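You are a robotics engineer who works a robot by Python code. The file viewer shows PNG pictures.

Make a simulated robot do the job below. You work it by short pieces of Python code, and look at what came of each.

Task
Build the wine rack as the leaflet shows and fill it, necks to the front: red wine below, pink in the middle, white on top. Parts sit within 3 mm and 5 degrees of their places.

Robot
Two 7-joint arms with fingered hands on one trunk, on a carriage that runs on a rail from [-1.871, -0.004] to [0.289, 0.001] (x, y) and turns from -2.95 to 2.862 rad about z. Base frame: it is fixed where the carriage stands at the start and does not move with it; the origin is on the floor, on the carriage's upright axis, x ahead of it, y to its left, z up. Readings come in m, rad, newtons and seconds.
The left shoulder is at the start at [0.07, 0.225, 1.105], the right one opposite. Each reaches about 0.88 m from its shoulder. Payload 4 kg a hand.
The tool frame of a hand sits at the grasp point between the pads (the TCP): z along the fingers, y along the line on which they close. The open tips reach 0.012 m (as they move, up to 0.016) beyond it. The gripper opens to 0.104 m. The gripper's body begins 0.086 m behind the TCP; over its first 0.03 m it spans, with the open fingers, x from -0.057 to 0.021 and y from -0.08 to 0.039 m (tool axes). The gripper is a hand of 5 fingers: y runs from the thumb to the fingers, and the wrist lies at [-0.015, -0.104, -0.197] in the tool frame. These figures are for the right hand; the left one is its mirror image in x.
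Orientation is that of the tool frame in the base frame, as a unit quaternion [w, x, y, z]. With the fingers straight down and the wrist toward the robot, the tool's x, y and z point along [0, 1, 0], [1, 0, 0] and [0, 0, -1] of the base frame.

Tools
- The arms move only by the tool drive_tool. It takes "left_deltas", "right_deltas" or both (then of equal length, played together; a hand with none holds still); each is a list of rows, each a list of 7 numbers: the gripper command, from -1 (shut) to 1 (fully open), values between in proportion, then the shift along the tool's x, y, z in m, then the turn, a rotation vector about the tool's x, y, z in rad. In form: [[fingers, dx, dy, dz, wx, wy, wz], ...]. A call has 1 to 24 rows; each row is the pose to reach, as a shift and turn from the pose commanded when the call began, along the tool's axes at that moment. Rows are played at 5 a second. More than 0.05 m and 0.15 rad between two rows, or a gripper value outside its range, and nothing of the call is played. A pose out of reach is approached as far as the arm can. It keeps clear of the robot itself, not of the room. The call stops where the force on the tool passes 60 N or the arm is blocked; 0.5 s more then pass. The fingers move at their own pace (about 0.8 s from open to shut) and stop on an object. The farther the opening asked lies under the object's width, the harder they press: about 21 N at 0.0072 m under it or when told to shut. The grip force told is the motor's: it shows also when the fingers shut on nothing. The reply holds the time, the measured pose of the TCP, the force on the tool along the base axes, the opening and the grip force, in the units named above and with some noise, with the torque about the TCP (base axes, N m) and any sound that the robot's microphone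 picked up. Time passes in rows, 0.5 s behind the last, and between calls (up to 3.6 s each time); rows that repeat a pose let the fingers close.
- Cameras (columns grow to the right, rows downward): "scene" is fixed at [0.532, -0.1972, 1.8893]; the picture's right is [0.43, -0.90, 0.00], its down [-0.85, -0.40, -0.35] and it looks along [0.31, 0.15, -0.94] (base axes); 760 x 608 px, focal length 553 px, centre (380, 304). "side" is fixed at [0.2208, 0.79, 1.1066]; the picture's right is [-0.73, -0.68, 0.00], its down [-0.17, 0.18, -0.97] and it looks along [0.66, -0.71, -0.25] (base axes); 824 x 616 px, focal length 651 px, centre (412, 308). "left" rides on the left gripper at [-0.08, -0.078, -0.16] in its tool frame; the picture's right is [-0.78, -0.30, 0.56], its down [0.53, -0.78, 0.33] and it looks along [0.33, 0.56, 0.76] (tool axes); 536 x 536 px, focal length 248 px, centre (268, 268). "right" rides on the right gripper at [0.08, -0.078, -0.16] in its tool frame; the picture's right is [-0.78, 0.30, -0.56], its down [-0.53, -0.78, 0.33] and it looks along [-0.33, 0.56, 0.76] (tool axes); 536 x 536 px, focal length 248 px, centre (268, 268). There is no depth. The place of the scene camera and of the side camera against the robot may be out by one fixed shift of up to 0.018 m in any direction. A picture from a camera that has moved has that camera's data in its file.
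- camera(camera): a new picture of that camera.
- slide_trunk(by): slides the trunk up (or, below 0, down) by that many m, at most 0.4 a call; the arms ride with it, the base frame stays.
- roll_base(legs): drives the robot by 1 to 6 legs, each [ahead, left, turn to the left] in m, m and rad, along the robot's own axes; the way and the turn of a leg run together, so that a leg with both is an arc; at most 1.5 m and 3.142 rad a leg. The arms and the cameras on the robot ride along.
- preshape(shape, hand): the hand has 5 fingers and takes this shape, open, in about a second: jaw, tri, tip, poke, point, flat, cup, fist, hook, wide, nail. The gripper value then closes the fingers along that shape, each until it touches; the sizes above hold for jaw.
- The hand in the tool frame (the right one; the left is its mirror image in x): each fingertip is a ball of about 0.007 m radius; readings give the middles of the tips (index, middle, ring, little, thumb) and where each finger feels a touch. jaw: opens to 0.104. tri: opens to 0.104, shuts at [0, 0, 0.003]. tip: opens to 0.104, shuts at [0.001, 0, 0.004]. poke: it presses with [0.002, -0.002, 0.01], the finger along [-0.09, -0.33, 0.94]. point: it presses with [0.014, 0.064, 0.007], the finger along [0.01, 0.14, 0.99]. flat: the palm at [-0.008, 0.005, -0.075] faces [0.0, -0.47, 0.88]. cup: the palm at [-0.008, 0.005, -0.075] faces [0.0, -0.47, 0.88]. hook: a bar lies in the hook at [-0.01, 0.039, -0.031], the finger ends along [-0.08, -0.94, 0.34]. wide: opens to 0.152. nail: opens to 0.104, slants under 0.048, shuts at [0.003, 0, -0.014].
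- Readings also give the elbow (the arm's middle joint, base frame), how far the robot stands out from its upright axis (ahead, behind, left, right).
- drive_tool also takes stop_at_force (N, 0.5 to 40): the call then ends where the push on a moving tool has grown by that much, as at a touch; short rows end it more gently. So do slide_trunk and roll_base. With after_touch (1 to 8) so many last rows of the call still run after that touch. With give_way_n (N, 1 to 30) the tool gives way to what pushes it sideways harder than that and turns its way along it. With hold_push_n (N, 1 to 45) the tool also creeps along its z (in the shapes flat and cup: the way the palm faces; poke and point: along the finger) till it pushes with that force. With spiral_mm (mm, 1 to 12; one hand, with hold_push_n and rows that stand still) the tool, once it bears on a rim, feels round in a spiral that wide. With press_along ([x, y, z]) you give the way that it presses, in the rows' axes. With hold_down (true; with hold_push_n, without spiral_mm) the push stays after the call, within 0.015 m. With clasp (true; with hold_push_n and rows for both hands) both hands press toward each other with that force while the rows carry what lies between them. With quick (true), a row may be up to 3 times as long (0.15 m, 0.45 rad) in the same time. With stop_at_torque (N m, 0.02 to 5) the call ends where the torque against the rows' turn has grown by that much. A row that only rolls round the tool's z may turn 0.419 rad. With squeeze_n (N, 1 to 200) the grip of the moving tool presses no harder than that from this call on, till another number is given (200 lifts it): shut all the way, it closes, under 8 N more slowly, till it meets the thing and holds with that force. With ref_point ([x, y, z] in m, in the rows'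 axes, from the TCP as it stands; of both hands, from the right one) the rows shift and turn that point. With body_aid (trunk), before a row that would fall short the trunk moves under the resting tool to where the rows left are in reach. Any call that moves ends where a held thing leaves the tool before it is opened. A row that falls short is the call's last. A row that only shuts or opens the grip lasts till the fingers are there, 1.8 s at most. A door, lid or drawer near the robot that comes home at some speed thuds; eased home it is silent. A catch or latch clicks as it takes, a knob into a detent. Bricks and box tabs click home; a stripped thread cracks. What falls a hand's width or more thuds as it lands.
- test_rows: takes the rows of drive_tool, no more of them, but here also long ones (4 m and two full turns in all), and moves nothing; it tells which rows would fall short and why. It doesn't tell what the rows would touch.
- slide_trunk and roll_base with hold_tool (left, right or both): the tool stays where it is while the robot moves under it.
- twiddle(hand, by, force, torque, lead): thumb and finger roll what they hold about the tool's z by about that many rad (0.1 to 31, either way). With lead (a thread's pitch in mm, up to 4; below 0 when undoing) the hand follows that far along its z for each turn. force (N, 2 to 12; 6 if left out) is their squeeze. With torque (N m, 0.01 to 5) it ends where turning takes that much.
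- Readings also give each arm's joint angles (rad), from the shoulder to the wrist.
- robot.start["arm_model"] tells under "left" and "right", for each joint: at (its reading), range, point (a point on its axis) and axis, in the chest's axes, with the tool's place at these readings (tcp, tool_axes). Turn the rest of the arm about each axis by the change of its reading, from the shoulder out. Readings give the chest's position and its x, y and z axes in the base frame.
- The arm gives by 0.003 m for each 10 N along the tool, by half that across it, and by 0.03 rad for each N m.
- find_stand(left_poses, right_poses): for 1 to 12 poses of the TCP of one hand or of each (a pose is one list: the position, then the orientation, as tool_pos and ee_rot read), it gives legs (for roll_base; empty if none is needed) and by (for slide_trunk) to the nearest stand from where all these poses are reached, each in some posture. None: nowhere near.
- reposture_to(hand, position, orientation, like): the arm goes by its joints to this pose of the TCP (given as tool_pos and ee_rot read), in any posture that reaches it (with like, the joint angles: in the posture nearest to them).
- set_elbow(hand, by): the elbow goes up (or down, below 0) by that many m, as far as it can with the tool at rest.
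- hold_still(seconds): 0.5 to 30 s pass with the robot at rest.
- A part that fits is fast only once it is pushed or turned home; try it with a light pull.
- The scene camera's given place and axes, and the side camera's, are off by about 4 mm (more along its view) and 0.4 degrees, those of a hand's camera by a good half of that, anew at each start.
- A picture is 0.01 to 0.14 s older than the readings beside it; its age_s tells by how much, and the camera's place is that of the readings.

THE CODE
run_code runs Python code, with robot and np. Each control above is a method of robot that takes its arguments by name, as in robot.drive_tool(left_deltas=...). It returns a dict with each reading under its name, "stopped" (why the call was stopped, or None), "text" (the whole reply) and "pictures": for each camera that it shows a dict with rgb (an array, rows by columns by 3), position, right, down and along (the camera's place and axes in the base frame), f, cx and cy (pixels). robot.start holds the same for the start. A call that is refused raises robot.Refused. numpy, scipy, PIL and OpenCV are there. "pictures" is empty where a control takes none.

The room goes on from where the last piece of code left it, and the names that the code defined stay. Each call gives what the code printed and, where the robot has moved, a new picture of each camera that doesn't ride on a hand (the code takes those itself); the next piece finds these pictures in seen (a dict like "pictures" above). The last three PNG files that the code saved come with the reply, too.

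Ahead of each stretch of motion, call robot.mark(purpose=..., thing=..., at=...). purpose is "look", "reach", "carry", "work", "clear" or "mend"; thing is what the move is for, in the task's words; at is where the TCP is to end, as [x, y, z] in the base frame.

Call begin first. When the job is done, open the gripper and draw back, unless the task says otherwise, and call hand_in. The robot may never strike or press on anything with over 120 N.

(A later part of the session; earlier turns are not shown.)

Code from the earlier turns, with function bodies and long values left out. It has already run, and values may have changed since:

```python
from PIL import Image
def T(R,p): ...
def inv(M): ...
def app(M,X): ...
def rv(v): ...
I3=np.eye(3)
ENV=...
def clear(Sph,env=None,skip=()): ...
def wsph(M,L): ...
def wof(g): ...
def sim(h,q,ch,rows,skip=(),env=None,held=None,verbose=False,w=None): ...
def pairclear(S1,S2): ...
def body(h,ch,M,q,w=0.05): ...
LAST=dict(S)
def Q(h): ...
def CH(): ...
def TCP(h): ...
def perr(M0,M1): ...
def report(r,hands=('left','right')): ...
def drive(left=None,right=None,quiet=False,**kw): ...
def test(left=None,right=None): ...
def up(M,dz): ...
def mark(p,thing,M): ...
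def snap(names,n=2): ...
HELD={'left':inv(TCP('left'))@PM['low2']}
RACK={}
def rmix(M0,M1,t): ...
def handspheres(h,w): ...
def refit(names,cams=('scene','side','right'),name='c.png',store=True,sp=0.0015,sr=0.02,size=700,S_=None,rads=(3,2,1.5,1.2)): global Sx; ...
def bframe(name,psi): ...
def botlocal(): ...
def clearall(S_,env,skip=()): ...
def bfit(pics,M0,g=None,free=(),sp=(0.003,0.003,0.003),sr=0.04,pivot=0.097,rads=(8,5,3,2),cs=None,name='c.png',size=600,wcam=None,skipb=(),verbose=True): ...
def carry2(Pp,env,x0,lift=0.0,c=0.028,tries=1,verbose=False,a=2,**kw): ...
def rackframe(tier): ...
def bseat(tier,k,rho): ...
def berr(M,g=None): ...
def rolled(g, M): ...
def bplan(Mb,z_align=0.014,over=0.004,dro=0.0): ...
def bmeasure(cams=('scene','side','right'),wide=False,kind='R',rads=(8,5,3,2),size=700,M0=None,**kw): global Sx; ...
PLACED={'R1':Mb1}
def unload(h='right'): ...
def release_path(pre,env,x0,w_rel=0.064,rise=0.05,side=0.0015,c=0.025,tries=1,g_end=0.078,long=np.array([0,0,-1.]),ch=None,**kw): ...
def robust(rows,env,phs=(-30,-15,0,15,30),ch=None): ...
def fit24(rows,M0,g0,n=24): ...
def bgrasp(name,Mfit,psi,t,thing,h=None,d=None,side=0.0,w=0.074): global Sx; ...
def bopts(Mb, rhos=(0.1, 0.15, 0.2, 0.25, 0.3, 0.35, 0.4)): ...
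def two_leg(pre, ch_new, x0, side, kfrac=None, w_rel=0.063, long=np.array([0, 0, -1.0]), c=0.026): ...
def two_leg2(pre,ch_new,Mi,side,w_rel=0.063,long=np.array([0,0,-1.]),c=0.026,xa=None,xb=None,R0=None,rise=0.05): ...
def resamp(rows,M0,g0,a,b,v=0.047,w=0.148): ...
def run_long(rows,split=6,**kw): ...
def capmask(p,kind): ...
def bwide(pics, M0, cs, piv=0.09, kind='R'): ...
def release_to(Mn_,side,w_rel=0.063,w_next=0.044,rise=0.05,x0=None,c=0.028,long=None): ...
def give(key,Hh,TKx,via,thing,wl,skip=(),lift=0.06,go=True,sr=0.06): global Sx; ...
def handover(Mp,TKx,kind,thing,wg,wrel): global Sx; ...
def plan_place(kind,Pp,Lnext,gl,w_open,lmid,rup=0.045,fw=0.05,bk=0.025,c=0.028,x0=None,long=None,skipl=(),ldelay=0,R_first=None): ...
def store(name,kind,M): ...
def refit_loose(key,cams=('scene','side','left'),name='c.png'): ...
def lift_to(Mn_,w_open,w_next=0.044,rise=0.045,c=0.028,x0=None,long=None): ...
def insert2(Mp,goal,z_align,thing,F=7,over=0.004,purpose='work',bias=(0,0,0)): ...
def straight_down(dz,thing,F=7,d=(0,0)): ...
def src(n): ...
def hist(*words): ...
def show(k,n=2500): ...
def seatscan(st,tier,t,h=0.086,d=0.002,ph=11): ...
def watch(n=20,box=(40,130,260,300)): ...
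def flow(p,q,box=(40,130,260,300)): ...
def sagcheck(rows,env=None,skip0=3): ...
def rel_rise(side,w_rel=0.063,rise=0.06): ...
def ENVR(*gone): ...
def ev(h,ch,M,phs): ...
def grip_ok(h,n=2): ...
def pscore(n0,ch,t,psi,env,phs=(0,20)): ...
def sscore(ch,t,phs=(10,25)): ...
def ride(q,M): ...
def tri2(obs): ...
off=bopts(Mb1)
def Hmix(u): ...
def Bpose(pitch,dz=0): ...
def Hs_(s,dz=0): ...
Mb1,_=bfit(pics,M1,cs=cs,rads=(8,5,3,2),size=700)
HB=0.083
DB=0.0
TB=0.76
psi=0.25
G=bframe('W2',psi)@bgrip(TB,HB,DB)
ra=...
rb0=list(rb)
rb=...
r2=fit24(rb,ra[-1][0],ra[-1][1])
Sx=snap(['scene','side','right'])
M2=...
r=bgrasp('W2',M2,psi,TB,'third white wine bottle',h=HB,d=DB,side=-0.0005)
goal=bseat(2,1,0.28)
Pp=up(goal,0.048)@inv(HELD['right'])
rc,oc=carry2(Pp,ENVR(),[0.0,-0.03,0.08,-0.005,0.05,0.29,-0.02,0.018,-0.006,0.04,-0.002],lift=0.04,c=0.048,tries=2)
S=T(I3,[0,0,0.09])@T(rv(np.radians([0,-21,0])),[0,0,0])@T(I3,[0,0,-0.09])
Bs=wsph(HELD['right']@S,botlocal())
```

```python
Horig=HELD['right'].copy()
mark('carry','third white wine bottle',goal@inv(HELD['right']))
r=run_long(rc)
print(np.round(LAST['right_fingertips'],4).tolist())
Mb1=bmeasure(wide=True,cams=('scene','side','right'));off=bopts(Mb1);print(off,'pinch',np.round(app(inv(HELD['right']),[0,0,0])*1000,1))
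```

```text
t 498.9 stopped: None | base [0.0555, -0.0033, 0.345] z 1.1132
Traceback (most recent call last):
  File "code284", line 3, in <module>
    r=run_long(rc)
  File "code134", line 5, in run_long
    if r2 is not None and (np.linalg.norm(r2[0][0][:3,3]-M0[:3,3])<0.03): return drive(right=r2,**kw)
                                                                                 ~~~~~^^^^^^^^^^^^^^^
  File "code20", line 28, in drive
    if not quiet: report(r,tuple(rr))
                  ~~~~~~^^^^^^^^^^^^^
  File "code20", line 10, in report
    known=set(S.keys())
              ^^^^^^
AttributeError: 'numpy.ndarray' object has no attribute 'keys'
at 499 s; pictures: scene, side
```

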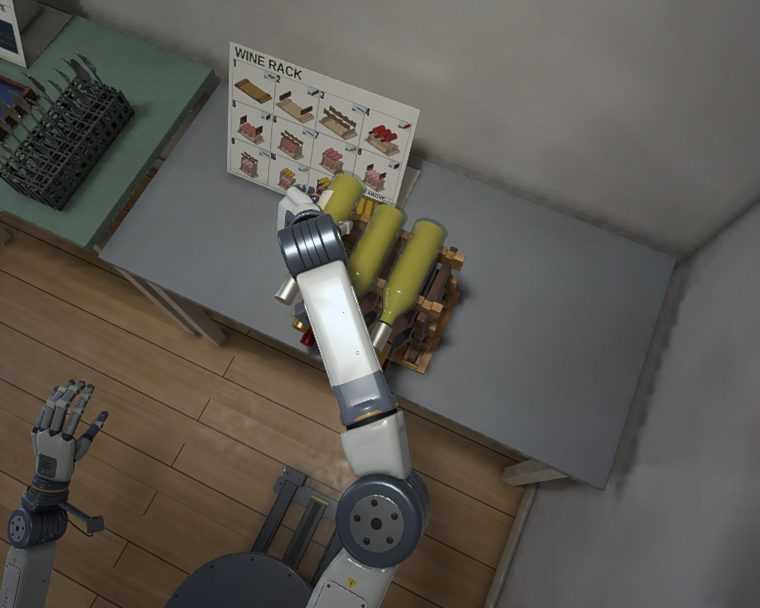

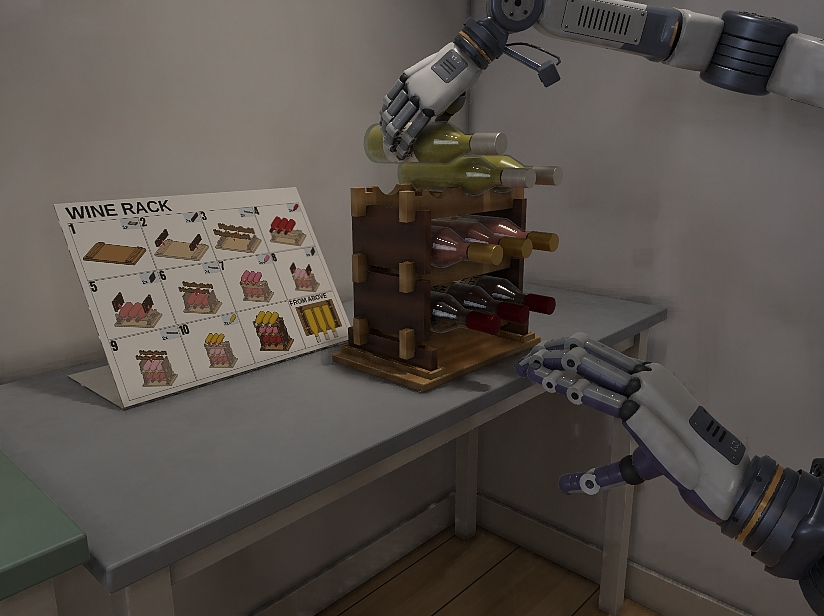

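```python
S=robot.start
report(LAST,('right',))
print(np.round(LAST['right_fingertips'],4).tolist())
Mb1=bmeasure(wide=True,cams=('scene','side','right'));off=bopts(Mb1);print(off,'pinch',np.round(app(inv(HELD['right']),[0,0,0])*1000,1))
```

```text
t 498.9 stopped: None | base [0.0555, -0.0033, 0.345] z 1.1132
  * right_touch : [[0.007, 0.0304, 0.0029], [-0.0101, 0.0322, 0.0045], [-0.0244, 0.0258, 0.002], None, [0.0008, -0.028, 0.0033]]
  * right joints allow a turn about the tool's z of : [2.967, -0.349]
  right [0.8824, 0.0715, 1.1054] err [-0.4  0.4  0.2  4.9  3.3 -0. ] F [-0.1, -0.6, -7.3] Tq [-0.04, -0.04, 0.01] open 0.0497 grip 21.2 
     q [ 1.93  0.41 -1.78  0.85  1.76 -1.   -1.12] elb [0.5231, -0.1957, 1.2228] sw 11
[[0.006, 0.0346, 0.0042], [-0.0102, 0.0358, 0.0049], [-0.0277, 0.0295, 0.0005], [-0.0429, 0.0319, -0.0121], [0.0007, -0.0321, 0.0033]]
pic shifts [[0.2, -0.1, 0.0], [-0.4, 0.2, 0.3], [-0.4, 1.5, -1.0]]
coarse 2.18 [1.1 0.5] [ 1.4  0.1 -0.5]
bottle moved [-0.7  0.2  0.3] [-0.1  0.2] sd [0.5 0.7 0.2 5.8 4.5] {} n [82, 164, 137]
  change [-0.6 -0.4  1.6  1.   0.6  0. ]
  vs seat: at rear rail [-2.1 -0.1 49.6] at front rail [-2.1  1.4 48.4]
dro -0.25 rho 0.02 | shut f 20.9 th 0.3 rest 39.9 | open f 20.8 th -1.5
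dro -0.20 rho 0.07 | shut f 19.5 th 1.6 rest 43.4 | open f 19.2 th -0.1
dro -0.15 rho 0.12 | shut f 18.1 th 3.0 rest 47.0 | open f 17.7 th 1.1
dro -0.10 rho 0.17 | shut f 16.6 th 4.5 rest 50.5 | open f 16.0 th 2.1
dro -0.05 rho 0.22 | shut f 15.0 th 5.8 rest 54.1 | open f 14.2 th 2.9
dro -0.00 rho 0.27 | shut f 13.4 th 7.0 rest 52.7 | open f 12.5 th 3.7
dro 0.05 rho 0.32 | shut f 11.8 th 7.9 rest 51.0 | open f 10.9 th 4.6
dro 0.10 rho 0.37 | shut f 10.2 th 8.8 rest 49.2 | open f 9.1 th 5.6
dro 0.15 rho 0.42 | shut f 8.3 th 9.8 rest 47.4 | open f 7.2 th 6.8
dro 0.20 rho 0.47 | shut f 6.5 th 10.9 rest 45.4 | open f 5.3 th 8.1
dro 0.25 rho 0.52 | shut f 4.8 th 12.0 rest 43.2 | open f 3.6 th 9.5
0.0015499999999999993 pinch [-1.   1.9 81.9]
at 499 s; pictures: c.png
```

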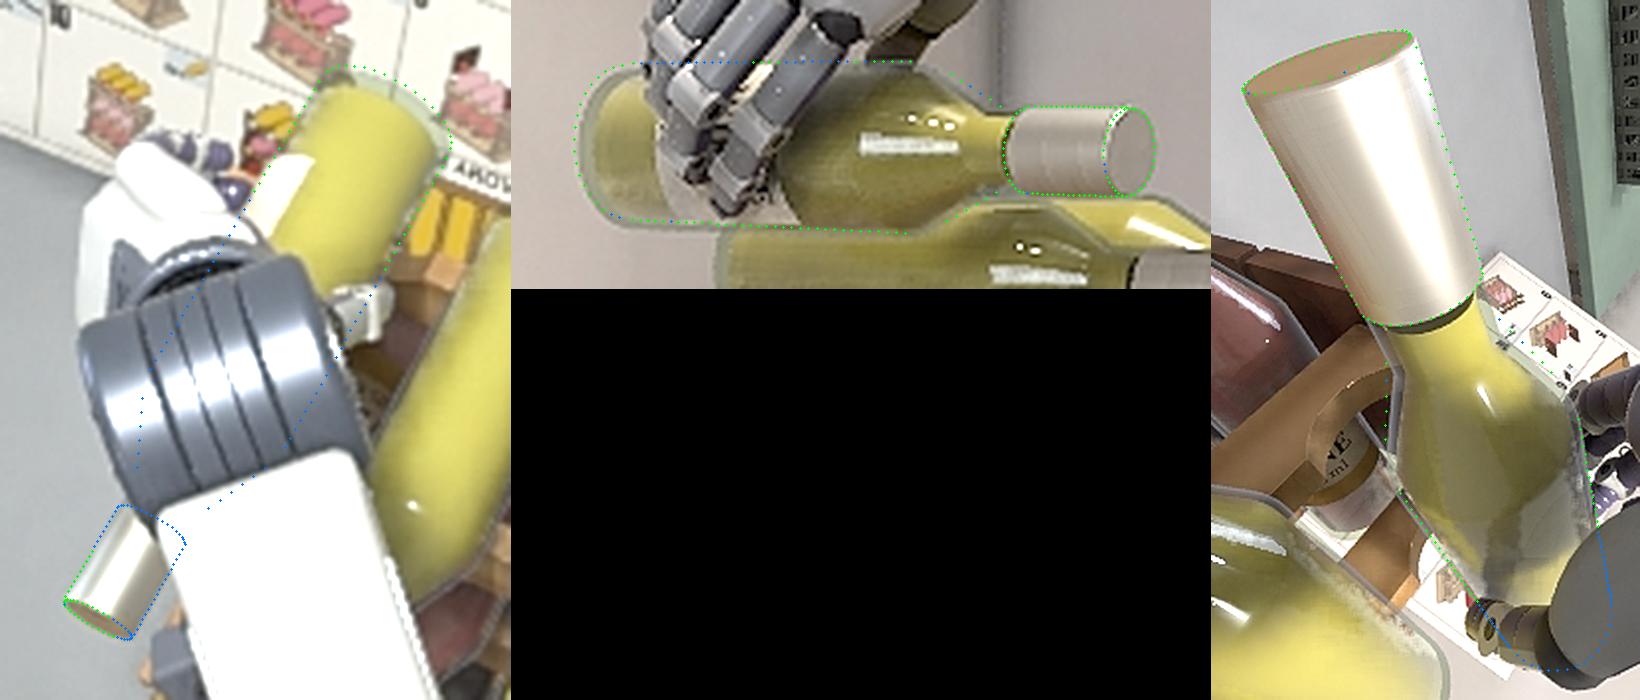

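```python
rows,g_=bplan(Mb1,z_align=0.022,over=0.003,dro=0.07)
o=sim('right',Q('right'),CH(),rows,w=0.052)
mark('carry','third white wine bottle',g_@inv(HELD['right']))
r=drive(right=rows,stop_at_force=9)
Mb1=bmeasure();print(np.round(LAST['right_fingertips'],4).tolist())
```

```text
hand at seat (0.0018186870022069458, 'W3', 40) rows 10
right n 10 err 0.0000 lim 0.75 | hand 0.006 W3 s40 r9 | arm 0.115 W3 s9 r9 | q [ 1.88  0.4  -1.82  0.88  1.72 -0.96 -1.12] elb [ 0.53 -0.19  1.2 ]
t 501.5 stopped: None | base [0.0554, -0.0033, 0.345] z 1.1115
  * right_touch : [[0.0056, 0.0313, 0.0029], [-0.0099, 0.0317, 0.0047], [-0.026, 0.0253, 0.0021], None, [-0.0001, -0.0279, 0.0032]]
  * right joints allow a turn about the tool's z of : [2.967, -0.349]
  right [0.8822, 0.0709, 1.0595] err [-2.7  0.5  6.1  3.1 -2.2  2.5] F [0.8, -0.6, -1.9] Tq [0.02, -0.11, -0.07] open 0.0498 grip 21.1 
     q [ 1.88  0.4  -1.82  0.87  1.73 -0.96 -1.13] elb [0.5277, -0.1931, 1.205] sw 13
pic shifts [[0.3, -0.2, -0.1], [-0.3, 0.1, 0.3], [0.2, 0.5, -1.5]]
bottle moved [ 1.6  1.4 -1.4] [0.8 0.8] sd [0.7 0.6 0.2 5.2 5.6] {} n [62, 146, 138]
  change [ 1.6  1.5 -1.4  0.8  0.8 -0. ]
  vs seat: at rear rail [-0.9 -2.3  3.4] at front rail [-0.9 -1.8  1.1]
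[[0.006, 0.0346, 0.0042], [-0.0102, 0.0358, 0.0049], [-0.0277, 0.0295, 0.0005], [-0.0429, 0.0319, -0.0121], [0.0001, -0.033, 0.0033]]
at 502 s; pictures: scene, side, c.png
```

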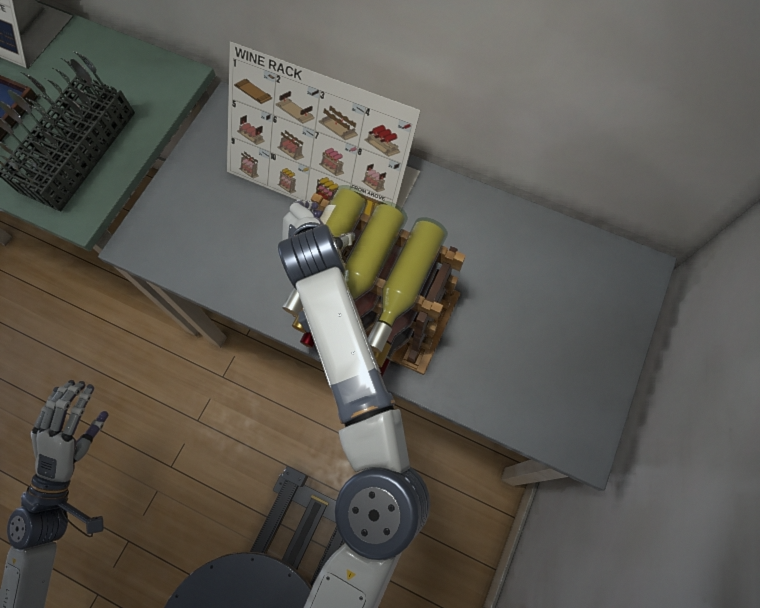

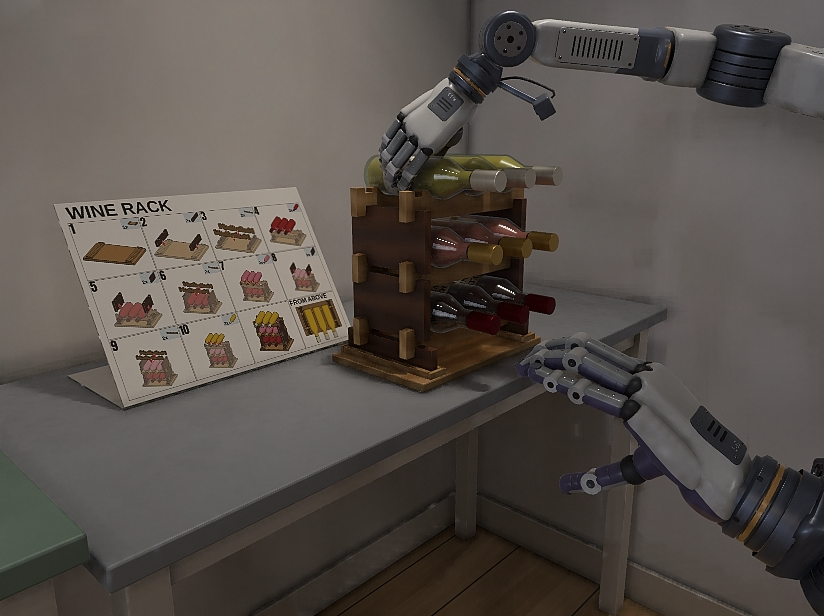

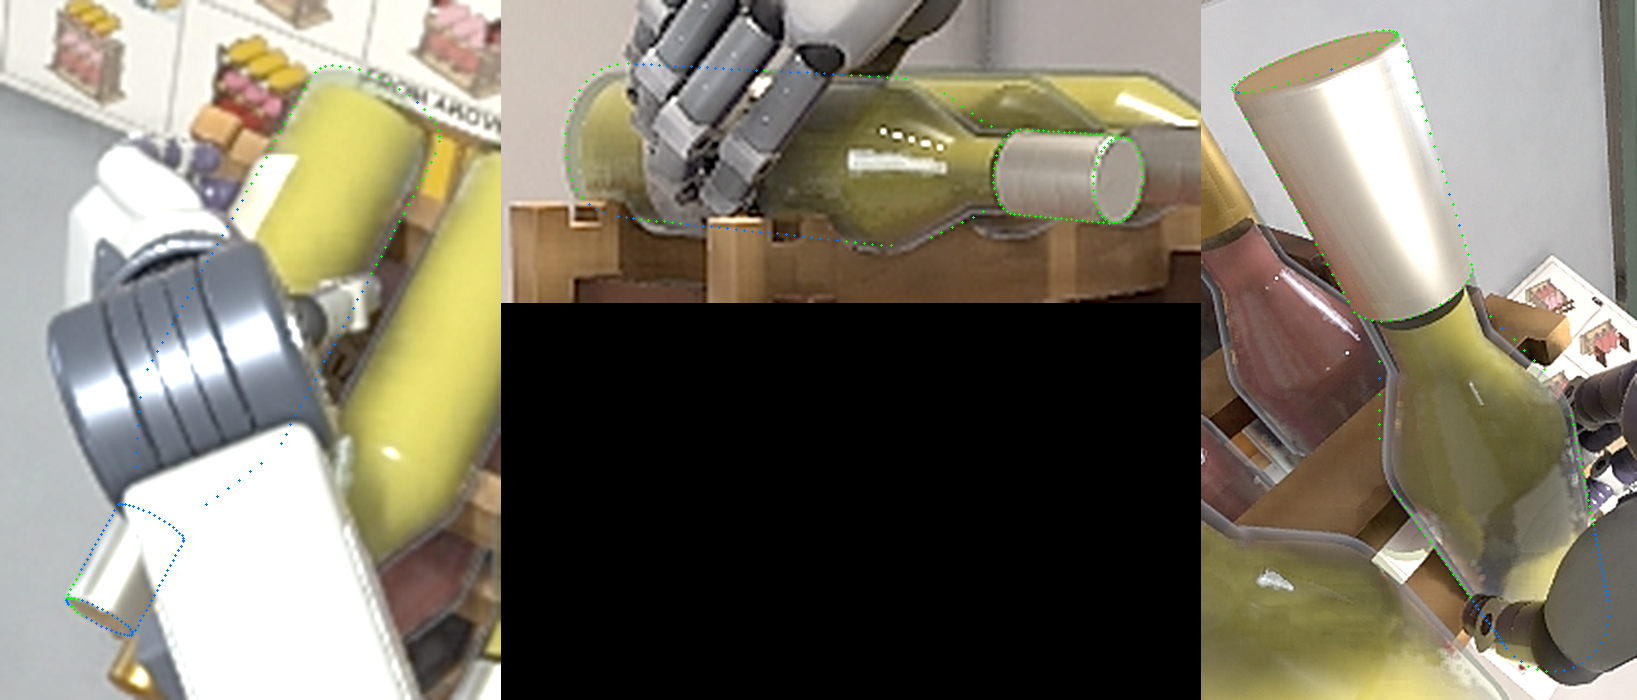

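```python
Mseat=bseat(2,1,0.28);PLACED['W2']=Mseat;ENV['W2']=('bottle',Mseat,None)
R0=TCP('right');Mend=T(R0[:3,:3],[0.63,-0.10,1.14])
ra,rb=release_to(Mend,0.003,w_rel=0.063,w_next=0.095,rise=0.05,x0=[0,0,0.04,0,0,0.03,0,0,0,0,0],c=0.04)
o=sim('right',Q('right'),CH(),ra+rb,env=ENVR());print([int(clearall(a[1][:69],ENVR()).min()*1000) for a in o])
for (M,g) in (ra+rb)[1:6]:
    Hs=wsph(M,handspheres('right',wof(g)));print([(n,round(clear(Hs,{n:ENV[n]})[0]*1000,1),clear(Hs,{n:ENV[n]})[2]) for n in('W3','W2','r2F','r2B','t1L')])
print(np.round([M[:3,3] for M,g in rb],3))
print('pair',min(pairclear(a[1],body('left',CH(),TCP('left'),Q('left'),0.104)) for a in o));t_=test(right=ra+rb)
```

```text
opt cost 0.505 minclear 0.019 [-0.009  0.031  0.09  -0.03  -0.025  0.005 -0.    -0.     0.008  0.005  0.004]
right n 13 err 0.0000 lim 0.46 | hand 0.001 W2 s0 r2 | arm 0.087 wallR s4 r12 | q [ 2.4   1.15 -1.84  2.05  1.67 -1.28 -0.68] elb [ 0.41 -0.43  1.22]
[2, 2, 1, 8, 24, 37, 54, 64, 63, 64, 78, 95, 102]
[('W3', 5.9, 40), ('W2', 2.3, 40), ('r2F', 10.8, 4), ('r2B', 33.7, 20), ('t1L', 19.0, 0)]
[('W3', 13.1, 40), ('W2', 1.0, 0), ('r2F', 18.2, 2), ('r2B', 45.3, 20), ('t1L', 31.4, 0)]
[('W3', 31.8, 40), ('W2', 8.8, 0), ('r2F', 33.6, 0), ('r2B', 67.4, 10), ('t1L', 56.3, 0)]
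[('W3', 53.4, 40), ('W2', 24.8, 0), ('r2F', 60.5, 0), ('r2B', 106.2, 10), ('t1L', 86.9, 0)]
[('W3', 67.4, 40), ('W2', 37.5, 0), ('r2F', 83.9, 0), ('r2B', 142.3, 10), ('t1L', 108.8, 0)]
[[ 0.878  0.075  1.071]
 [ 0.868  0.078  1.096]
 [ 0.843  0.07   1.126]
 [ 0.813  0.053  1.146]
 [ 0.781  0.031  1.157]
 [ 0.75   0.006  1.159]
 [ 0.719 -0.02   1.156]
 [ 0.69  -0.047  1.15 ]
 [ 0.661 -0.074  1.143]
 [ 0.64  -0.092  1.14 ]
 [ 0.63  -0.1    1.14 ]]
pair 0.4059016765470418
test: ['every row is in reach']
at 502 s; pictures: scene, side
```

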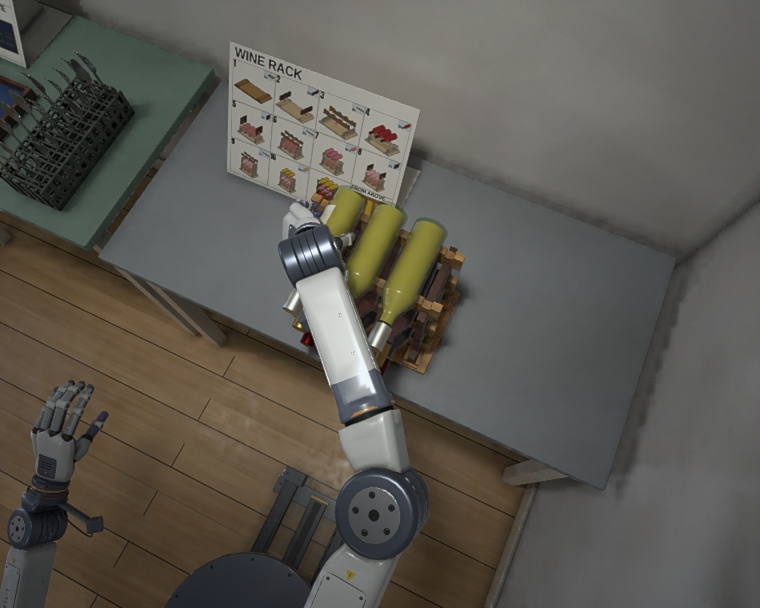

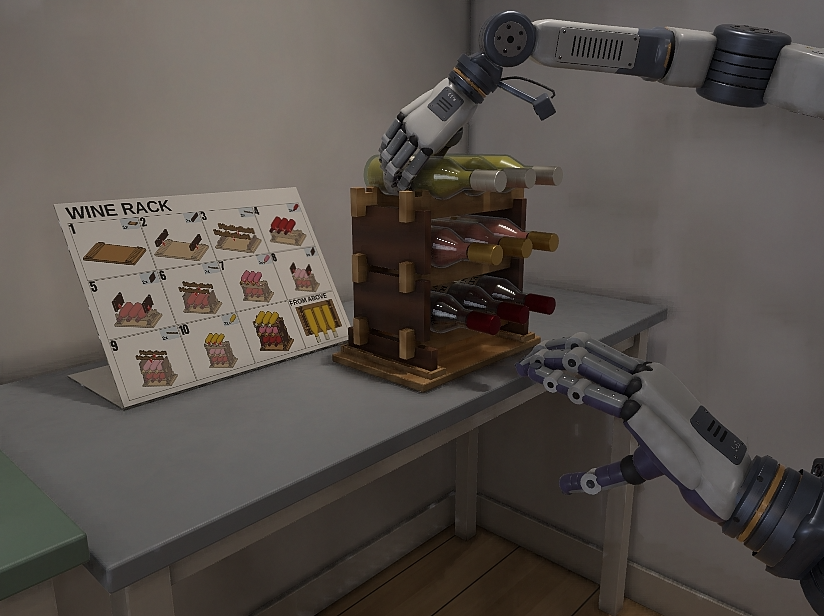

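```python
ra,rb=release_to(Mend,0.003,w_rel=0.066,w_next=0.095,rise=0.05,x0=[-0.009,0.031,0.09,-0.03,-0.025,0.005,0,0,0.008,0.005,0.004],c=0.04)
sy=[0.0015,0.003,0.002];rb=[(M@T(I3,[0,sy[i] if i<3 else 0,0]),g) for i,(M,g) in enumerate(rb)]
o=sim('right',Q('right'),CH(),ra+rb,env=ENVR());cl=[int(clearall(a[1][:69],ENVR()).min()*1000) for a in o];print(cl);assert min(cl)>=2
mark('clear','third white wine bottle',Mend);r=drive(right=ra);HELD.pop('right',None)
assert LAST['right_opening']>0.062
r=drive(right=rb);assert not r['stopped']
Sx=snap(['scene','side','right','left'])
Image.fromarray(np.hstack([Sx['left']['rgb'],Sx['right']['rgb']])).resize((1608,804)).save('d.png')
for kk,n in((-1,'W1'),(0,'W3'),(1,'W2')):
    Mq,_=bfit([Sx['scene'],Sx['side']],PLACED[n],sp=(0.003,0.003,0.002),sr=0.01,skipb=(n,),rads=(4,3,2),name='e.png');berr(Mq,bseat(2,kk,0.27))
```

```text
opt cost 0.505 minclear 0.019 [-0.013  0.03   0.09  -0.028 -0.025  0.006 -0.    -0.     0.008  0.005  0.004]
right n 13 err 0.0000 lim 0.46 | hand 0.004 W2 s40 r0 | arm 0.087 wallR s4 r12 | q [ 2.4   1.15 -1.84  2.05  1.67 -1.28 -0.68] elb [ 0.4  -0.43  1.22]
[3, 3, 3, 11, 25, 37, 54, 64, 63, 64, 78, 95, 102]
t 503.2 stopped: None | base [0.0554, -0.0033, 0.345] z 1.1115
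  * right joints allow a turn about the tool's z of : [2.967, -0.349]
  right [0.883, 0.0734, 1.0587] err [ 0.9 -0.3  0.2  4.4 -0.  -0.4] F [0.3, 0.4, 0.2] Tq [-0.01, 0.0, -0.01] open 0.0678 grip 0.0 
     q [ 1.89  0.4  -1.82  0.88  1.73 -0.97 -1.12] elb [0.5216, -0.189, 1.2089] sw 13
t 506.2 stopped: None | base [0.0554, -0.0033, 0.345] z 1.112
  * right joints allow a turn about the tool's z of : [2.967, -2.793]
  right [0.6298, -0.0999, 1.1408] err [-0.2  0.1  0.8  6.2  0.1  0.3] F [0.5, 0.3, -0.3] Tq [0.0, 0.0, -0.01] open 0.0954 grip 0.0 
     q [ 2.37  1.16 -1.8   2.05  1.66 -1.3  -0.68] elb [0.4074, -0.4348, 1.2202] sw -2
bottle moved [ 2.2 -1.1  0.6] [ 0.3 -0.4] sd [0.7 0.6 0.5 5.1 6. ] {} n [194, 128]
  vs seat: at rear rail [-0.6 -0.1 -2.9] at front rail [-0.6  0.6 -2.3]
bottle moved [ 1.9 -0.6  0.4] [ 0.2 -0.5] sd [0.5 0.6 0.5 5.2 5.1] {} n [192, 128]
  vs seat: at rear rail [-0.4 -0.3 -2.5] at front rail [-0.4  0.2 -1.8]
bottle moved [1.3 0.8 1.4] [0.1 0. ] sd [0.5 0.6 0.4 5.1 4.3] {} n [190, 164]
  vs seat: at rear rail [-1.4 -1.3 -1. ] at front rail [-1.4 -1.1 -1.1]
at 506 s; pictures: scene, side, d.png, e.png
```

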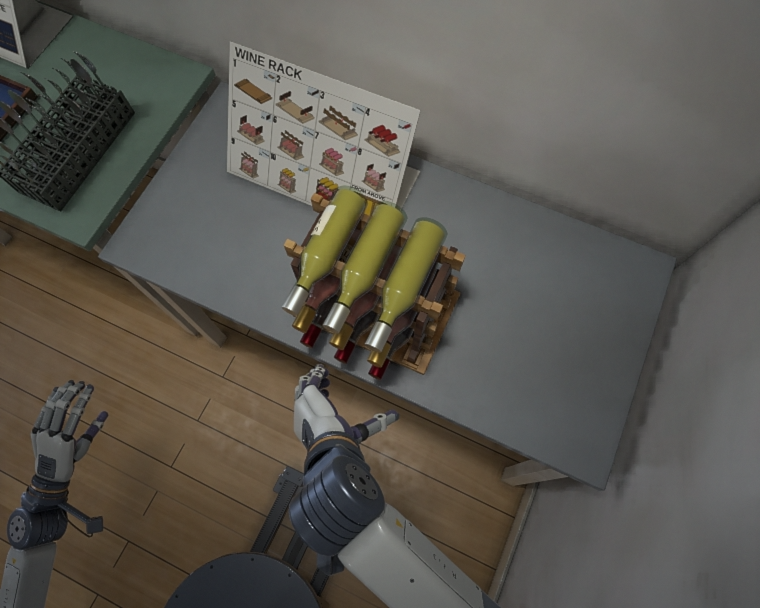

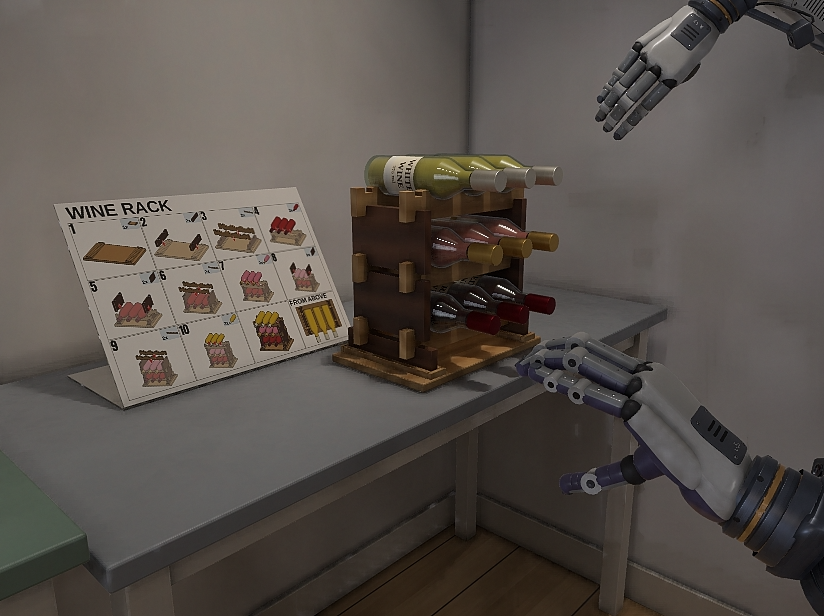

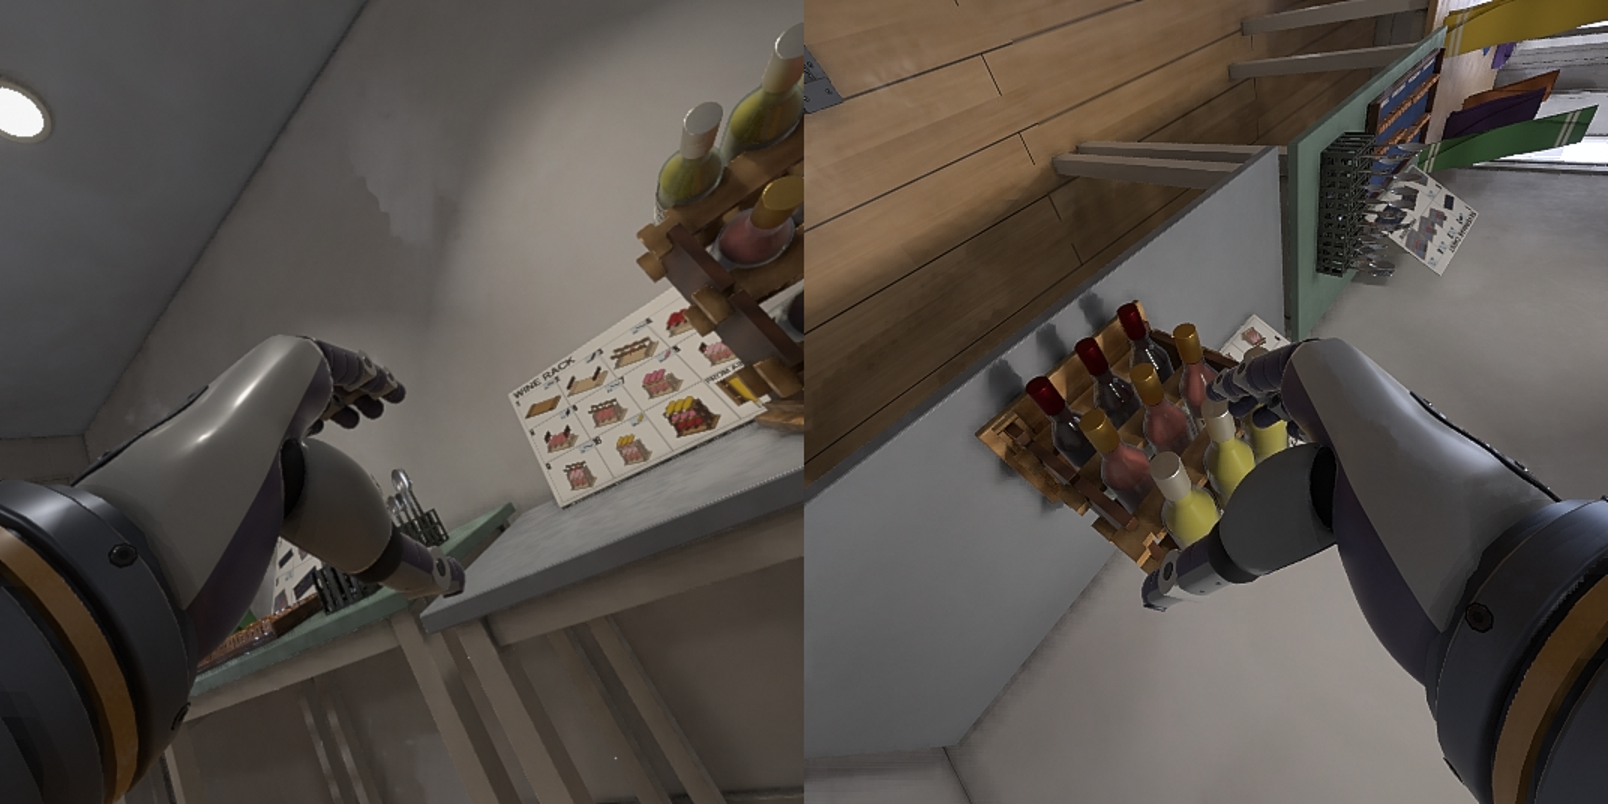

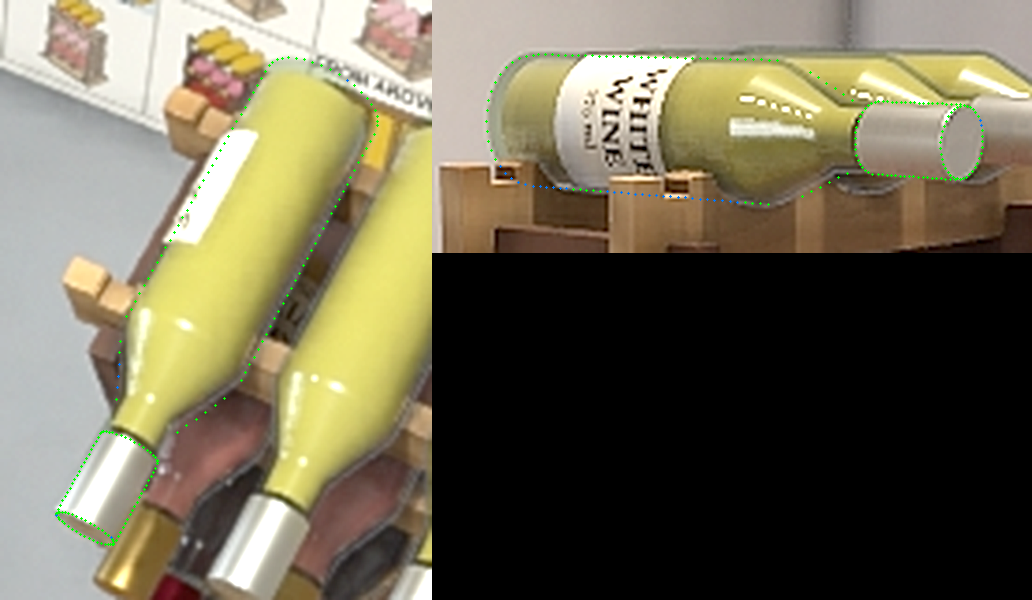

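```python
print(list(RACK))
names=[n for n in RACK if n!='base' and not n.startswith('rim')]
try:
    _=refit(names,cams=('scene','side','right','left'),S_=Sx,store=False,name='c.png',size=800)
except Exception as e: print('ERR',e)
for tier,ns in((0,[n for n in PLACED if n[0]=='R']),(1,[n for n in PLACED if n[0]=='P'])):
    for n in ns:
        kk=min((-1,0,1),key=lambda k:np.linalg.norm(bseat(tier,k,0.27)[:3,3]-PLACED[n][:3,3]))
        Mq,_=bfit([Sx['scene'],Sx['side'],Sx['right']],PLACED[n],sp=(0.002,0.002,0.002),sr=0.008,skipb=(n,),rads=(3,2,1.5),name='e.png');print(n,tier,kk,end='');berr(Mq,bseat(tier,kk,0.27))
im=Image.fromarray(Sx['side']['rgb']).crop((310,130,590,410)).resize((1120,1120),Image.LANCZOS);im=Image.fromarray((255*(np.array(im)/255.)**0.6).astype(np.uint8));im.save('e.png')
```

```text
['lowR', 'lowL', 'r0B', 'r0F', 't0R', 't0L', 'r1B', 'r1F', 't1R', 't1L', 'r2B', 'r2F']
fit: [(356, 0.2), (779, 0.21), (407, 0.21), (398, 0.18)]
  obj 0 low moved [ 0.1  0.4 -0.2 -2.8 -5.9  8.6] sd [ 0.7  0.6  1.4 16.1 15.7  7.4]
  obj 1 low moved [ 0.1 -0.1  0.1 -1.9  1.3 -6. ] sd [ 0.7  0.7  0.4 16.9  6.   5.4]
  obj 2 rail moved [ 0.2 -0.3  0.  -1.2  2.3 -2. ] sd [ 0.8  0.5  1.1  8.5 17.6  6.3]
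  obj 3 rail moved [ 0.2  0.1  0.3  0.1  5.3 -3.5] sd [ 0.5  0.4  0.5  4.2 14.4  3.8]
  obj 4 tall moved [0.2 0.5 0.1 1.7 5.  8.2] sd [ 0.5  0.4  1.   7.9 11.7  6.2]
  obj 5 tall moved [ 0.   0.2 -0.2 -0.3  1.8 -3. ] sd [0.5 0.4 0.4 6.9 6.5 2.9]
  obj 6 rail moved [ 0.1  0.8 -0.2 -7.  -6.  -2.6] sd [ 0.6  0.5  0.5  5.5 16.2  5. ]
  obj 7 rail moved [ 0.2  0.1 -0.5 -0.5 -3.1 -2.2] sd [ 0.4  0.3  0.3  2.9 12.6  3.2]
  obj 8 tall moved [-0.2  0.  -0.1 -1.3 -0.2 -2.2] sd [ 0.5  0.3  0.8  5.3 10.5  4.3]
  obj 9 tall moved [-0.   0.  -0.  -4.1 -0.2 -2.5] sd [0.4 0.3 0.3 6.3 5.1 2.9]
  obj 10 rail moved [-0.3 -0.3  0.4 -1.2  2.6 -1.6] sd [ 0.5  0.4  0.7  5.6 12.4  3.6]
  obj 11 rail moved [-0.4  0.1  0.   1.1  4.6 -2.4] sd [ 0.3  0.3  0.3  2.1 10.1  2.1]
  pic shifts [[0.0, -0.1, -0.0, 0.0, 0.0, 0.0], [0.1, -0.0, 0.2, -0.0, 0.0, -0.0], [0.1, 0.9, -0.2, 2.2, 0.1, 1.9], [-0.4, -0.4, -0.6, 1.6, 2.5, -1.2]]
lowR vs stored [ 0.1 -0.2 -0.4 -0.2  0.5  0.4] vs nominal [-0.   0.6 -0.4 -1.6  0.2 -0. ]
lowL vs stored [ 0.1  0.1  0.1 -0.1 -0.3 -0.1] vs nominal [ 0.3  1.1 -0.5  0.6 -0.2  0.1]
r0B vs stored [ 0.3  0.  -0.2 -0.1 -0.1  0.1] vs nominal [-0.2  1.   0.2 -0.1 -0.1  0.1]
r0F vs stored [-0.1  0.3 -0.2 -0.3 -0.2 -0. ] vs nominal [-0.4  1.2  0.5 -0.1 -0.3  0. ]
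t0R vs stored [ 0.2  0.1 -0.5  0.1  0.5 -0.3] vs nominal [-0.3  1.7 -1.   0.1  0.3 -0. ]
t0L vs stored [ 0.  -0.2 -0.2 -0.  -0.2 -0.1] vs nominal [-0.5  1.  -0.5  0.1 -0.1 -0. ]
r1B vs stored [-0.8 -0.2 -0.1  0.3 -0.1  0.4] vs nominal [-0.3  0.9  0.6  0.5  0.1  0. ]
r1F vs stored [-0.1 -0.5 -0.2  0.2 -0.1  0. ] vs nominal [-0.4  0.7  0.7  0.  -0.1  0. ]
t1R vs stored [-0.2 -0.1 -0.  -0.1 -0.1  0. ] vs nominal [-0.7  0.4 -0.8  0.1  0.1  0.2]
t1L vs stored [-0.  -0.  -0.  -0.2 -0.1  0. ] vs nominal [-1.3  0.5 -0.5 -0.1 -0.1  0. ]
r2B vs stored [ 0.3  0.4  0.3 -0.2 -0.1  0.1] vs nominal [-0.3  1.   1.   0.6  0.   0.1]
r2F vs stored [-0.1  0.   0.4 -0.3 -0.1 -0.1] vs nominal [-0.3  0.7  1.1  0.1  0.1 -0. ]
bottle moved [ 0.4  0.7 -1.1] [-0.1  0.1] sd [0.9 0.9 0.5 6.8 6.8] {} n [85, 106, 120]
R1 0 -1  vs seat: at rear rail [-0.5 -0.8 -0.4] at front rail [-0.5 -0.1 -1. ]
bottle moved [ 0.6  1.1 -0.7] [-0.1  0.1] sd [0.9 0.9 0.6 6.9 6.9] {} n [89, 104, 115]
R2 0 0  vs seat: at rear rail [-0.1 -1.2  0.2] at front rail [-0.1 -0.9 -0. ]
bottle moved [ 0.4  0.8 -0.7] [-0.1  0.1] sd [0.8 0.9 0.6 6.9 6.5] {} n [87, 115, 113]
R3 0 1  vs seat: at rear rail [-0.1 -0.1  0.3] at front rail [-0.1 -0.9 -0.3]
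bottle moved [ 0.6  0.9 -0.1] [0.  0.2] sd [0.8 0.8 0.5 6.2 6.4] {} n [100, 110, 132]
P2 1 -1  vs seat: at rear rail [ 0.9 -0.1 -0.7] at front rail [ 0.9 -0.4 -1.2]
bottle moved [ 1.2  0.1 -0.2] [0.  0.1] sd [0.8 0.9 0.5 6.9 6.7] {} n [92, 112, 133]
P1 1 0  vs seat: at rear rail [ 0.5 -1.2 -1.3] at front rail [ 0.5 -1.2 -1.5]
bottle moved [ 1.8 -0.3  0.1] [0.  0.3] sd [0.8 0.9 0.4 6.9 6.7] {} n [102, 119, 133]
P3 1 1  vs seat: at rear rail [-0.  -0.7 -1.4] at front rail [-0.  -1.4 -1.6]
at 506 s; pictures: c.png, e.png
```

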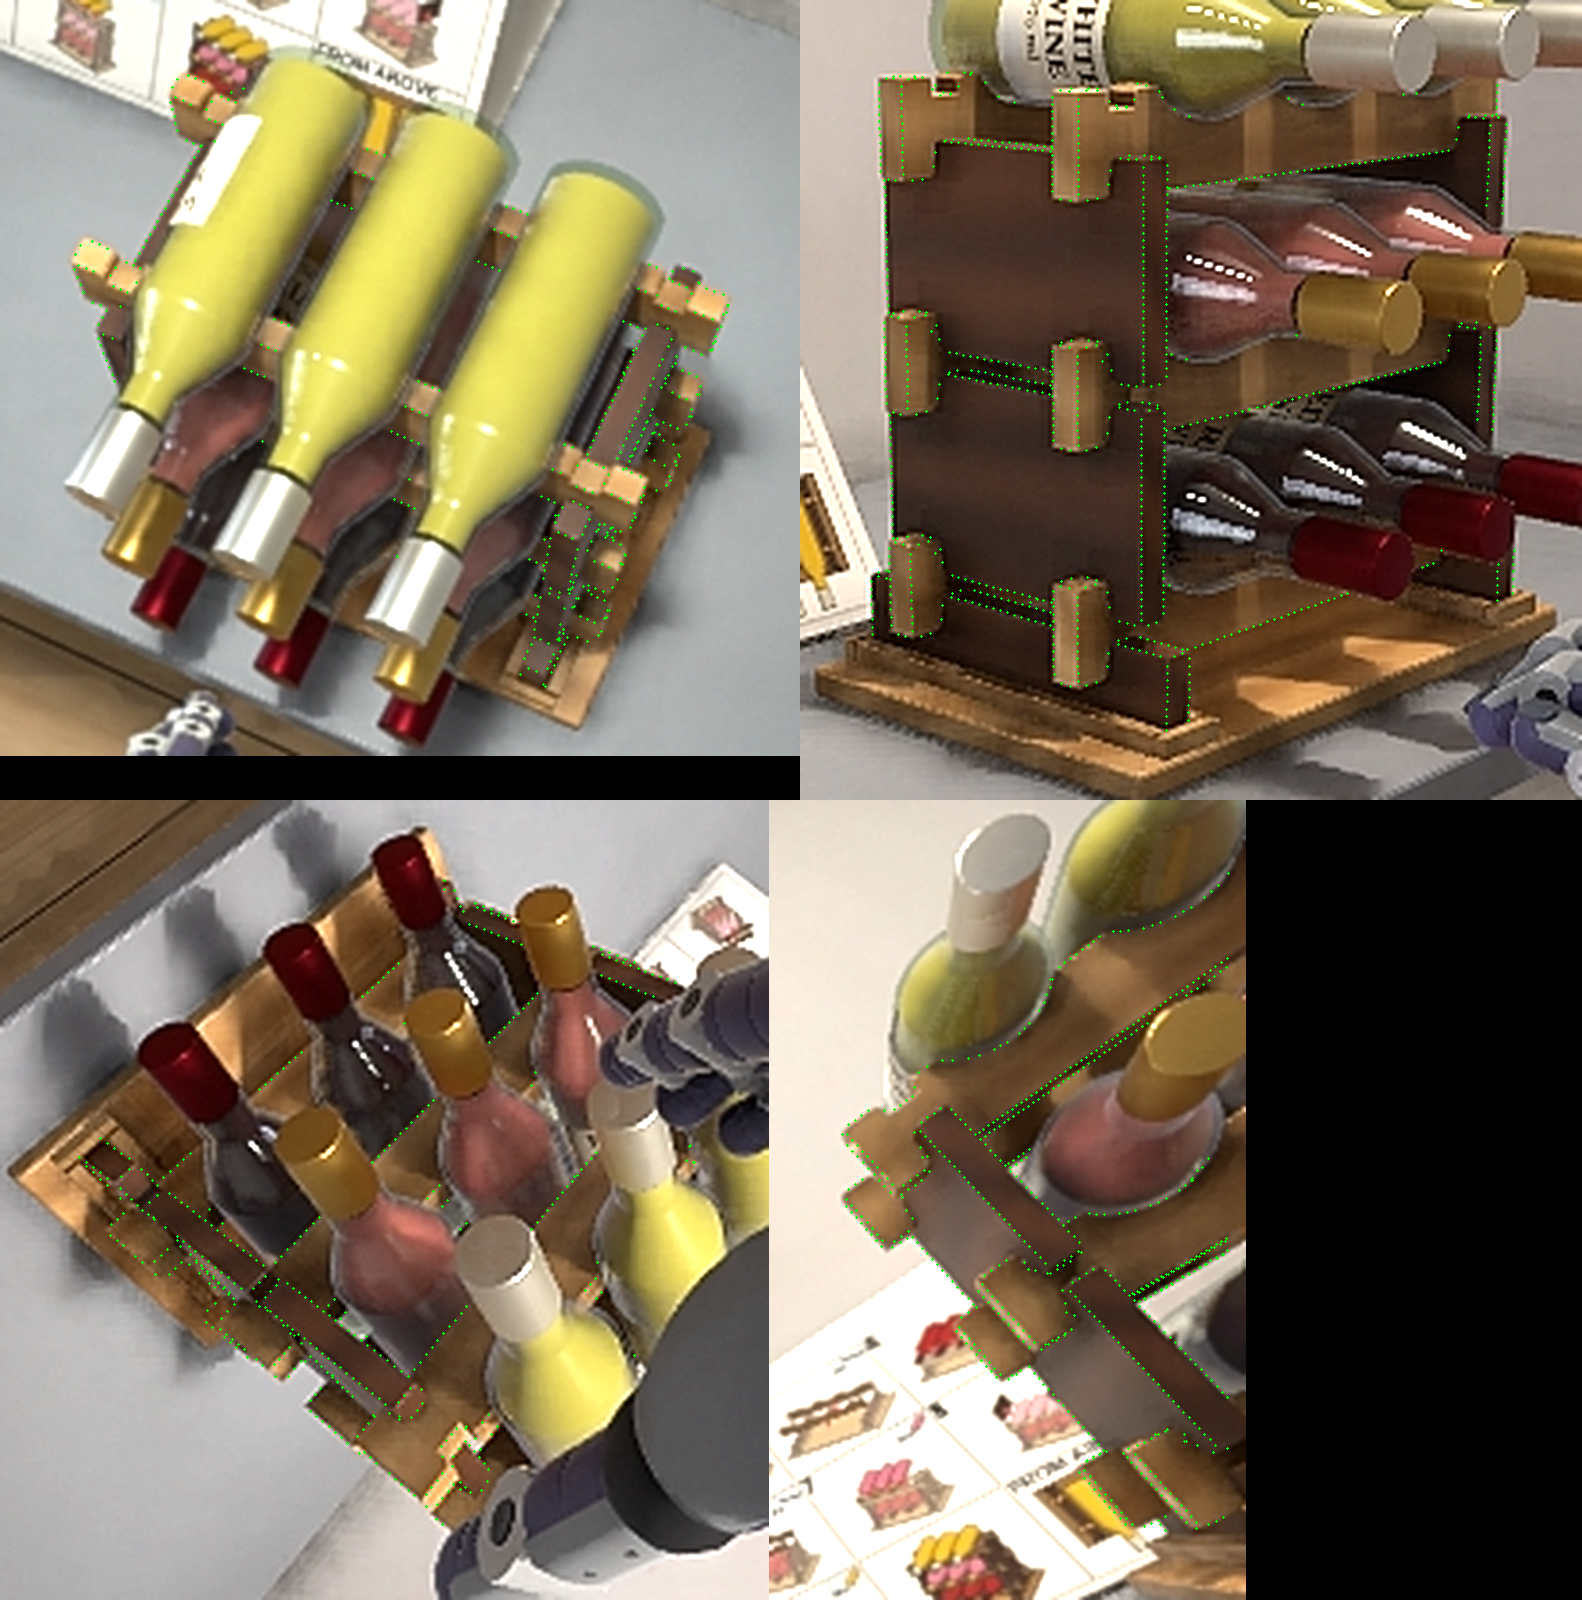

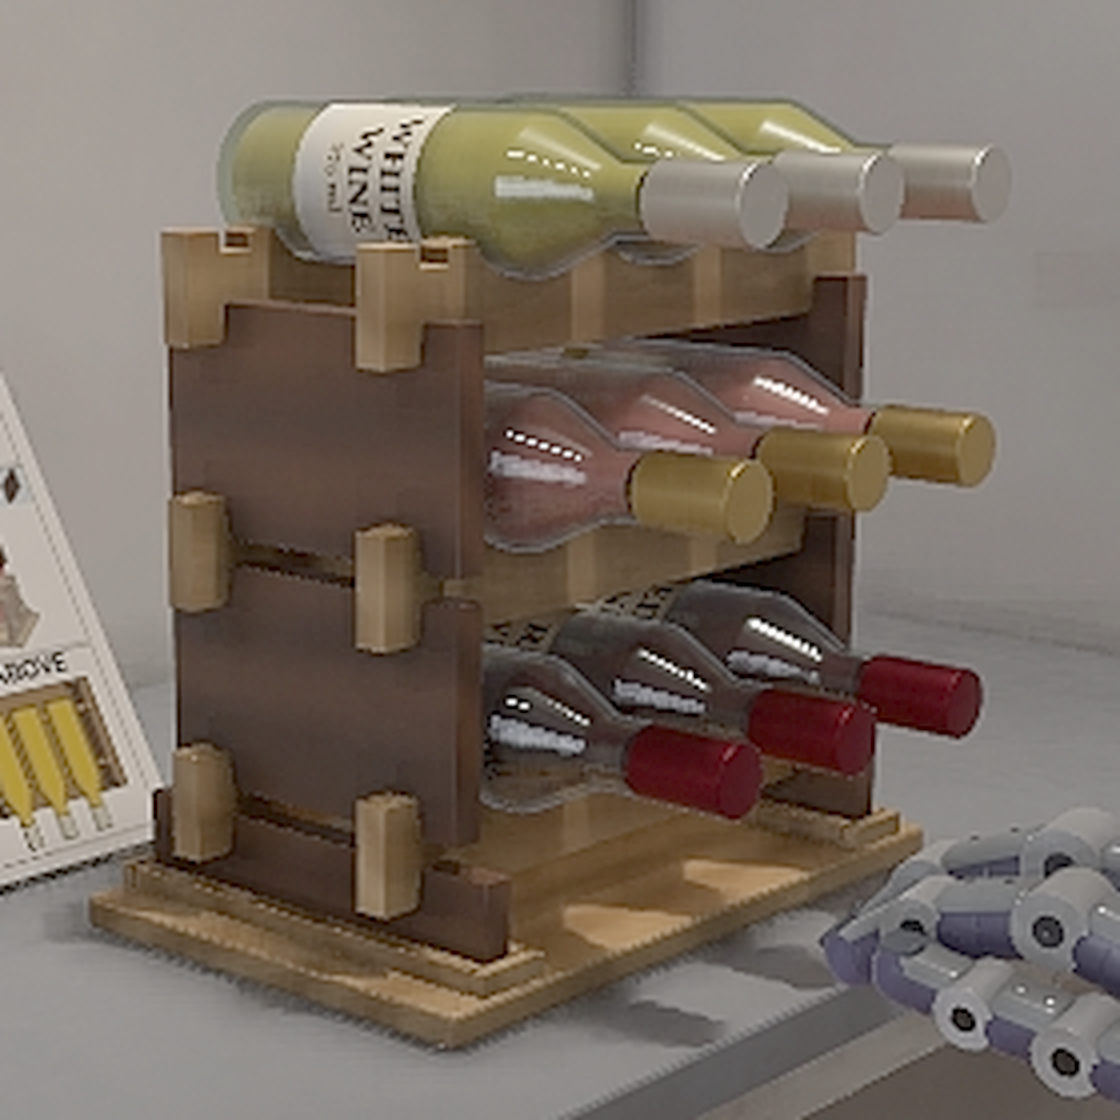

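Request:
hand_in()

```text
Handed in.
```

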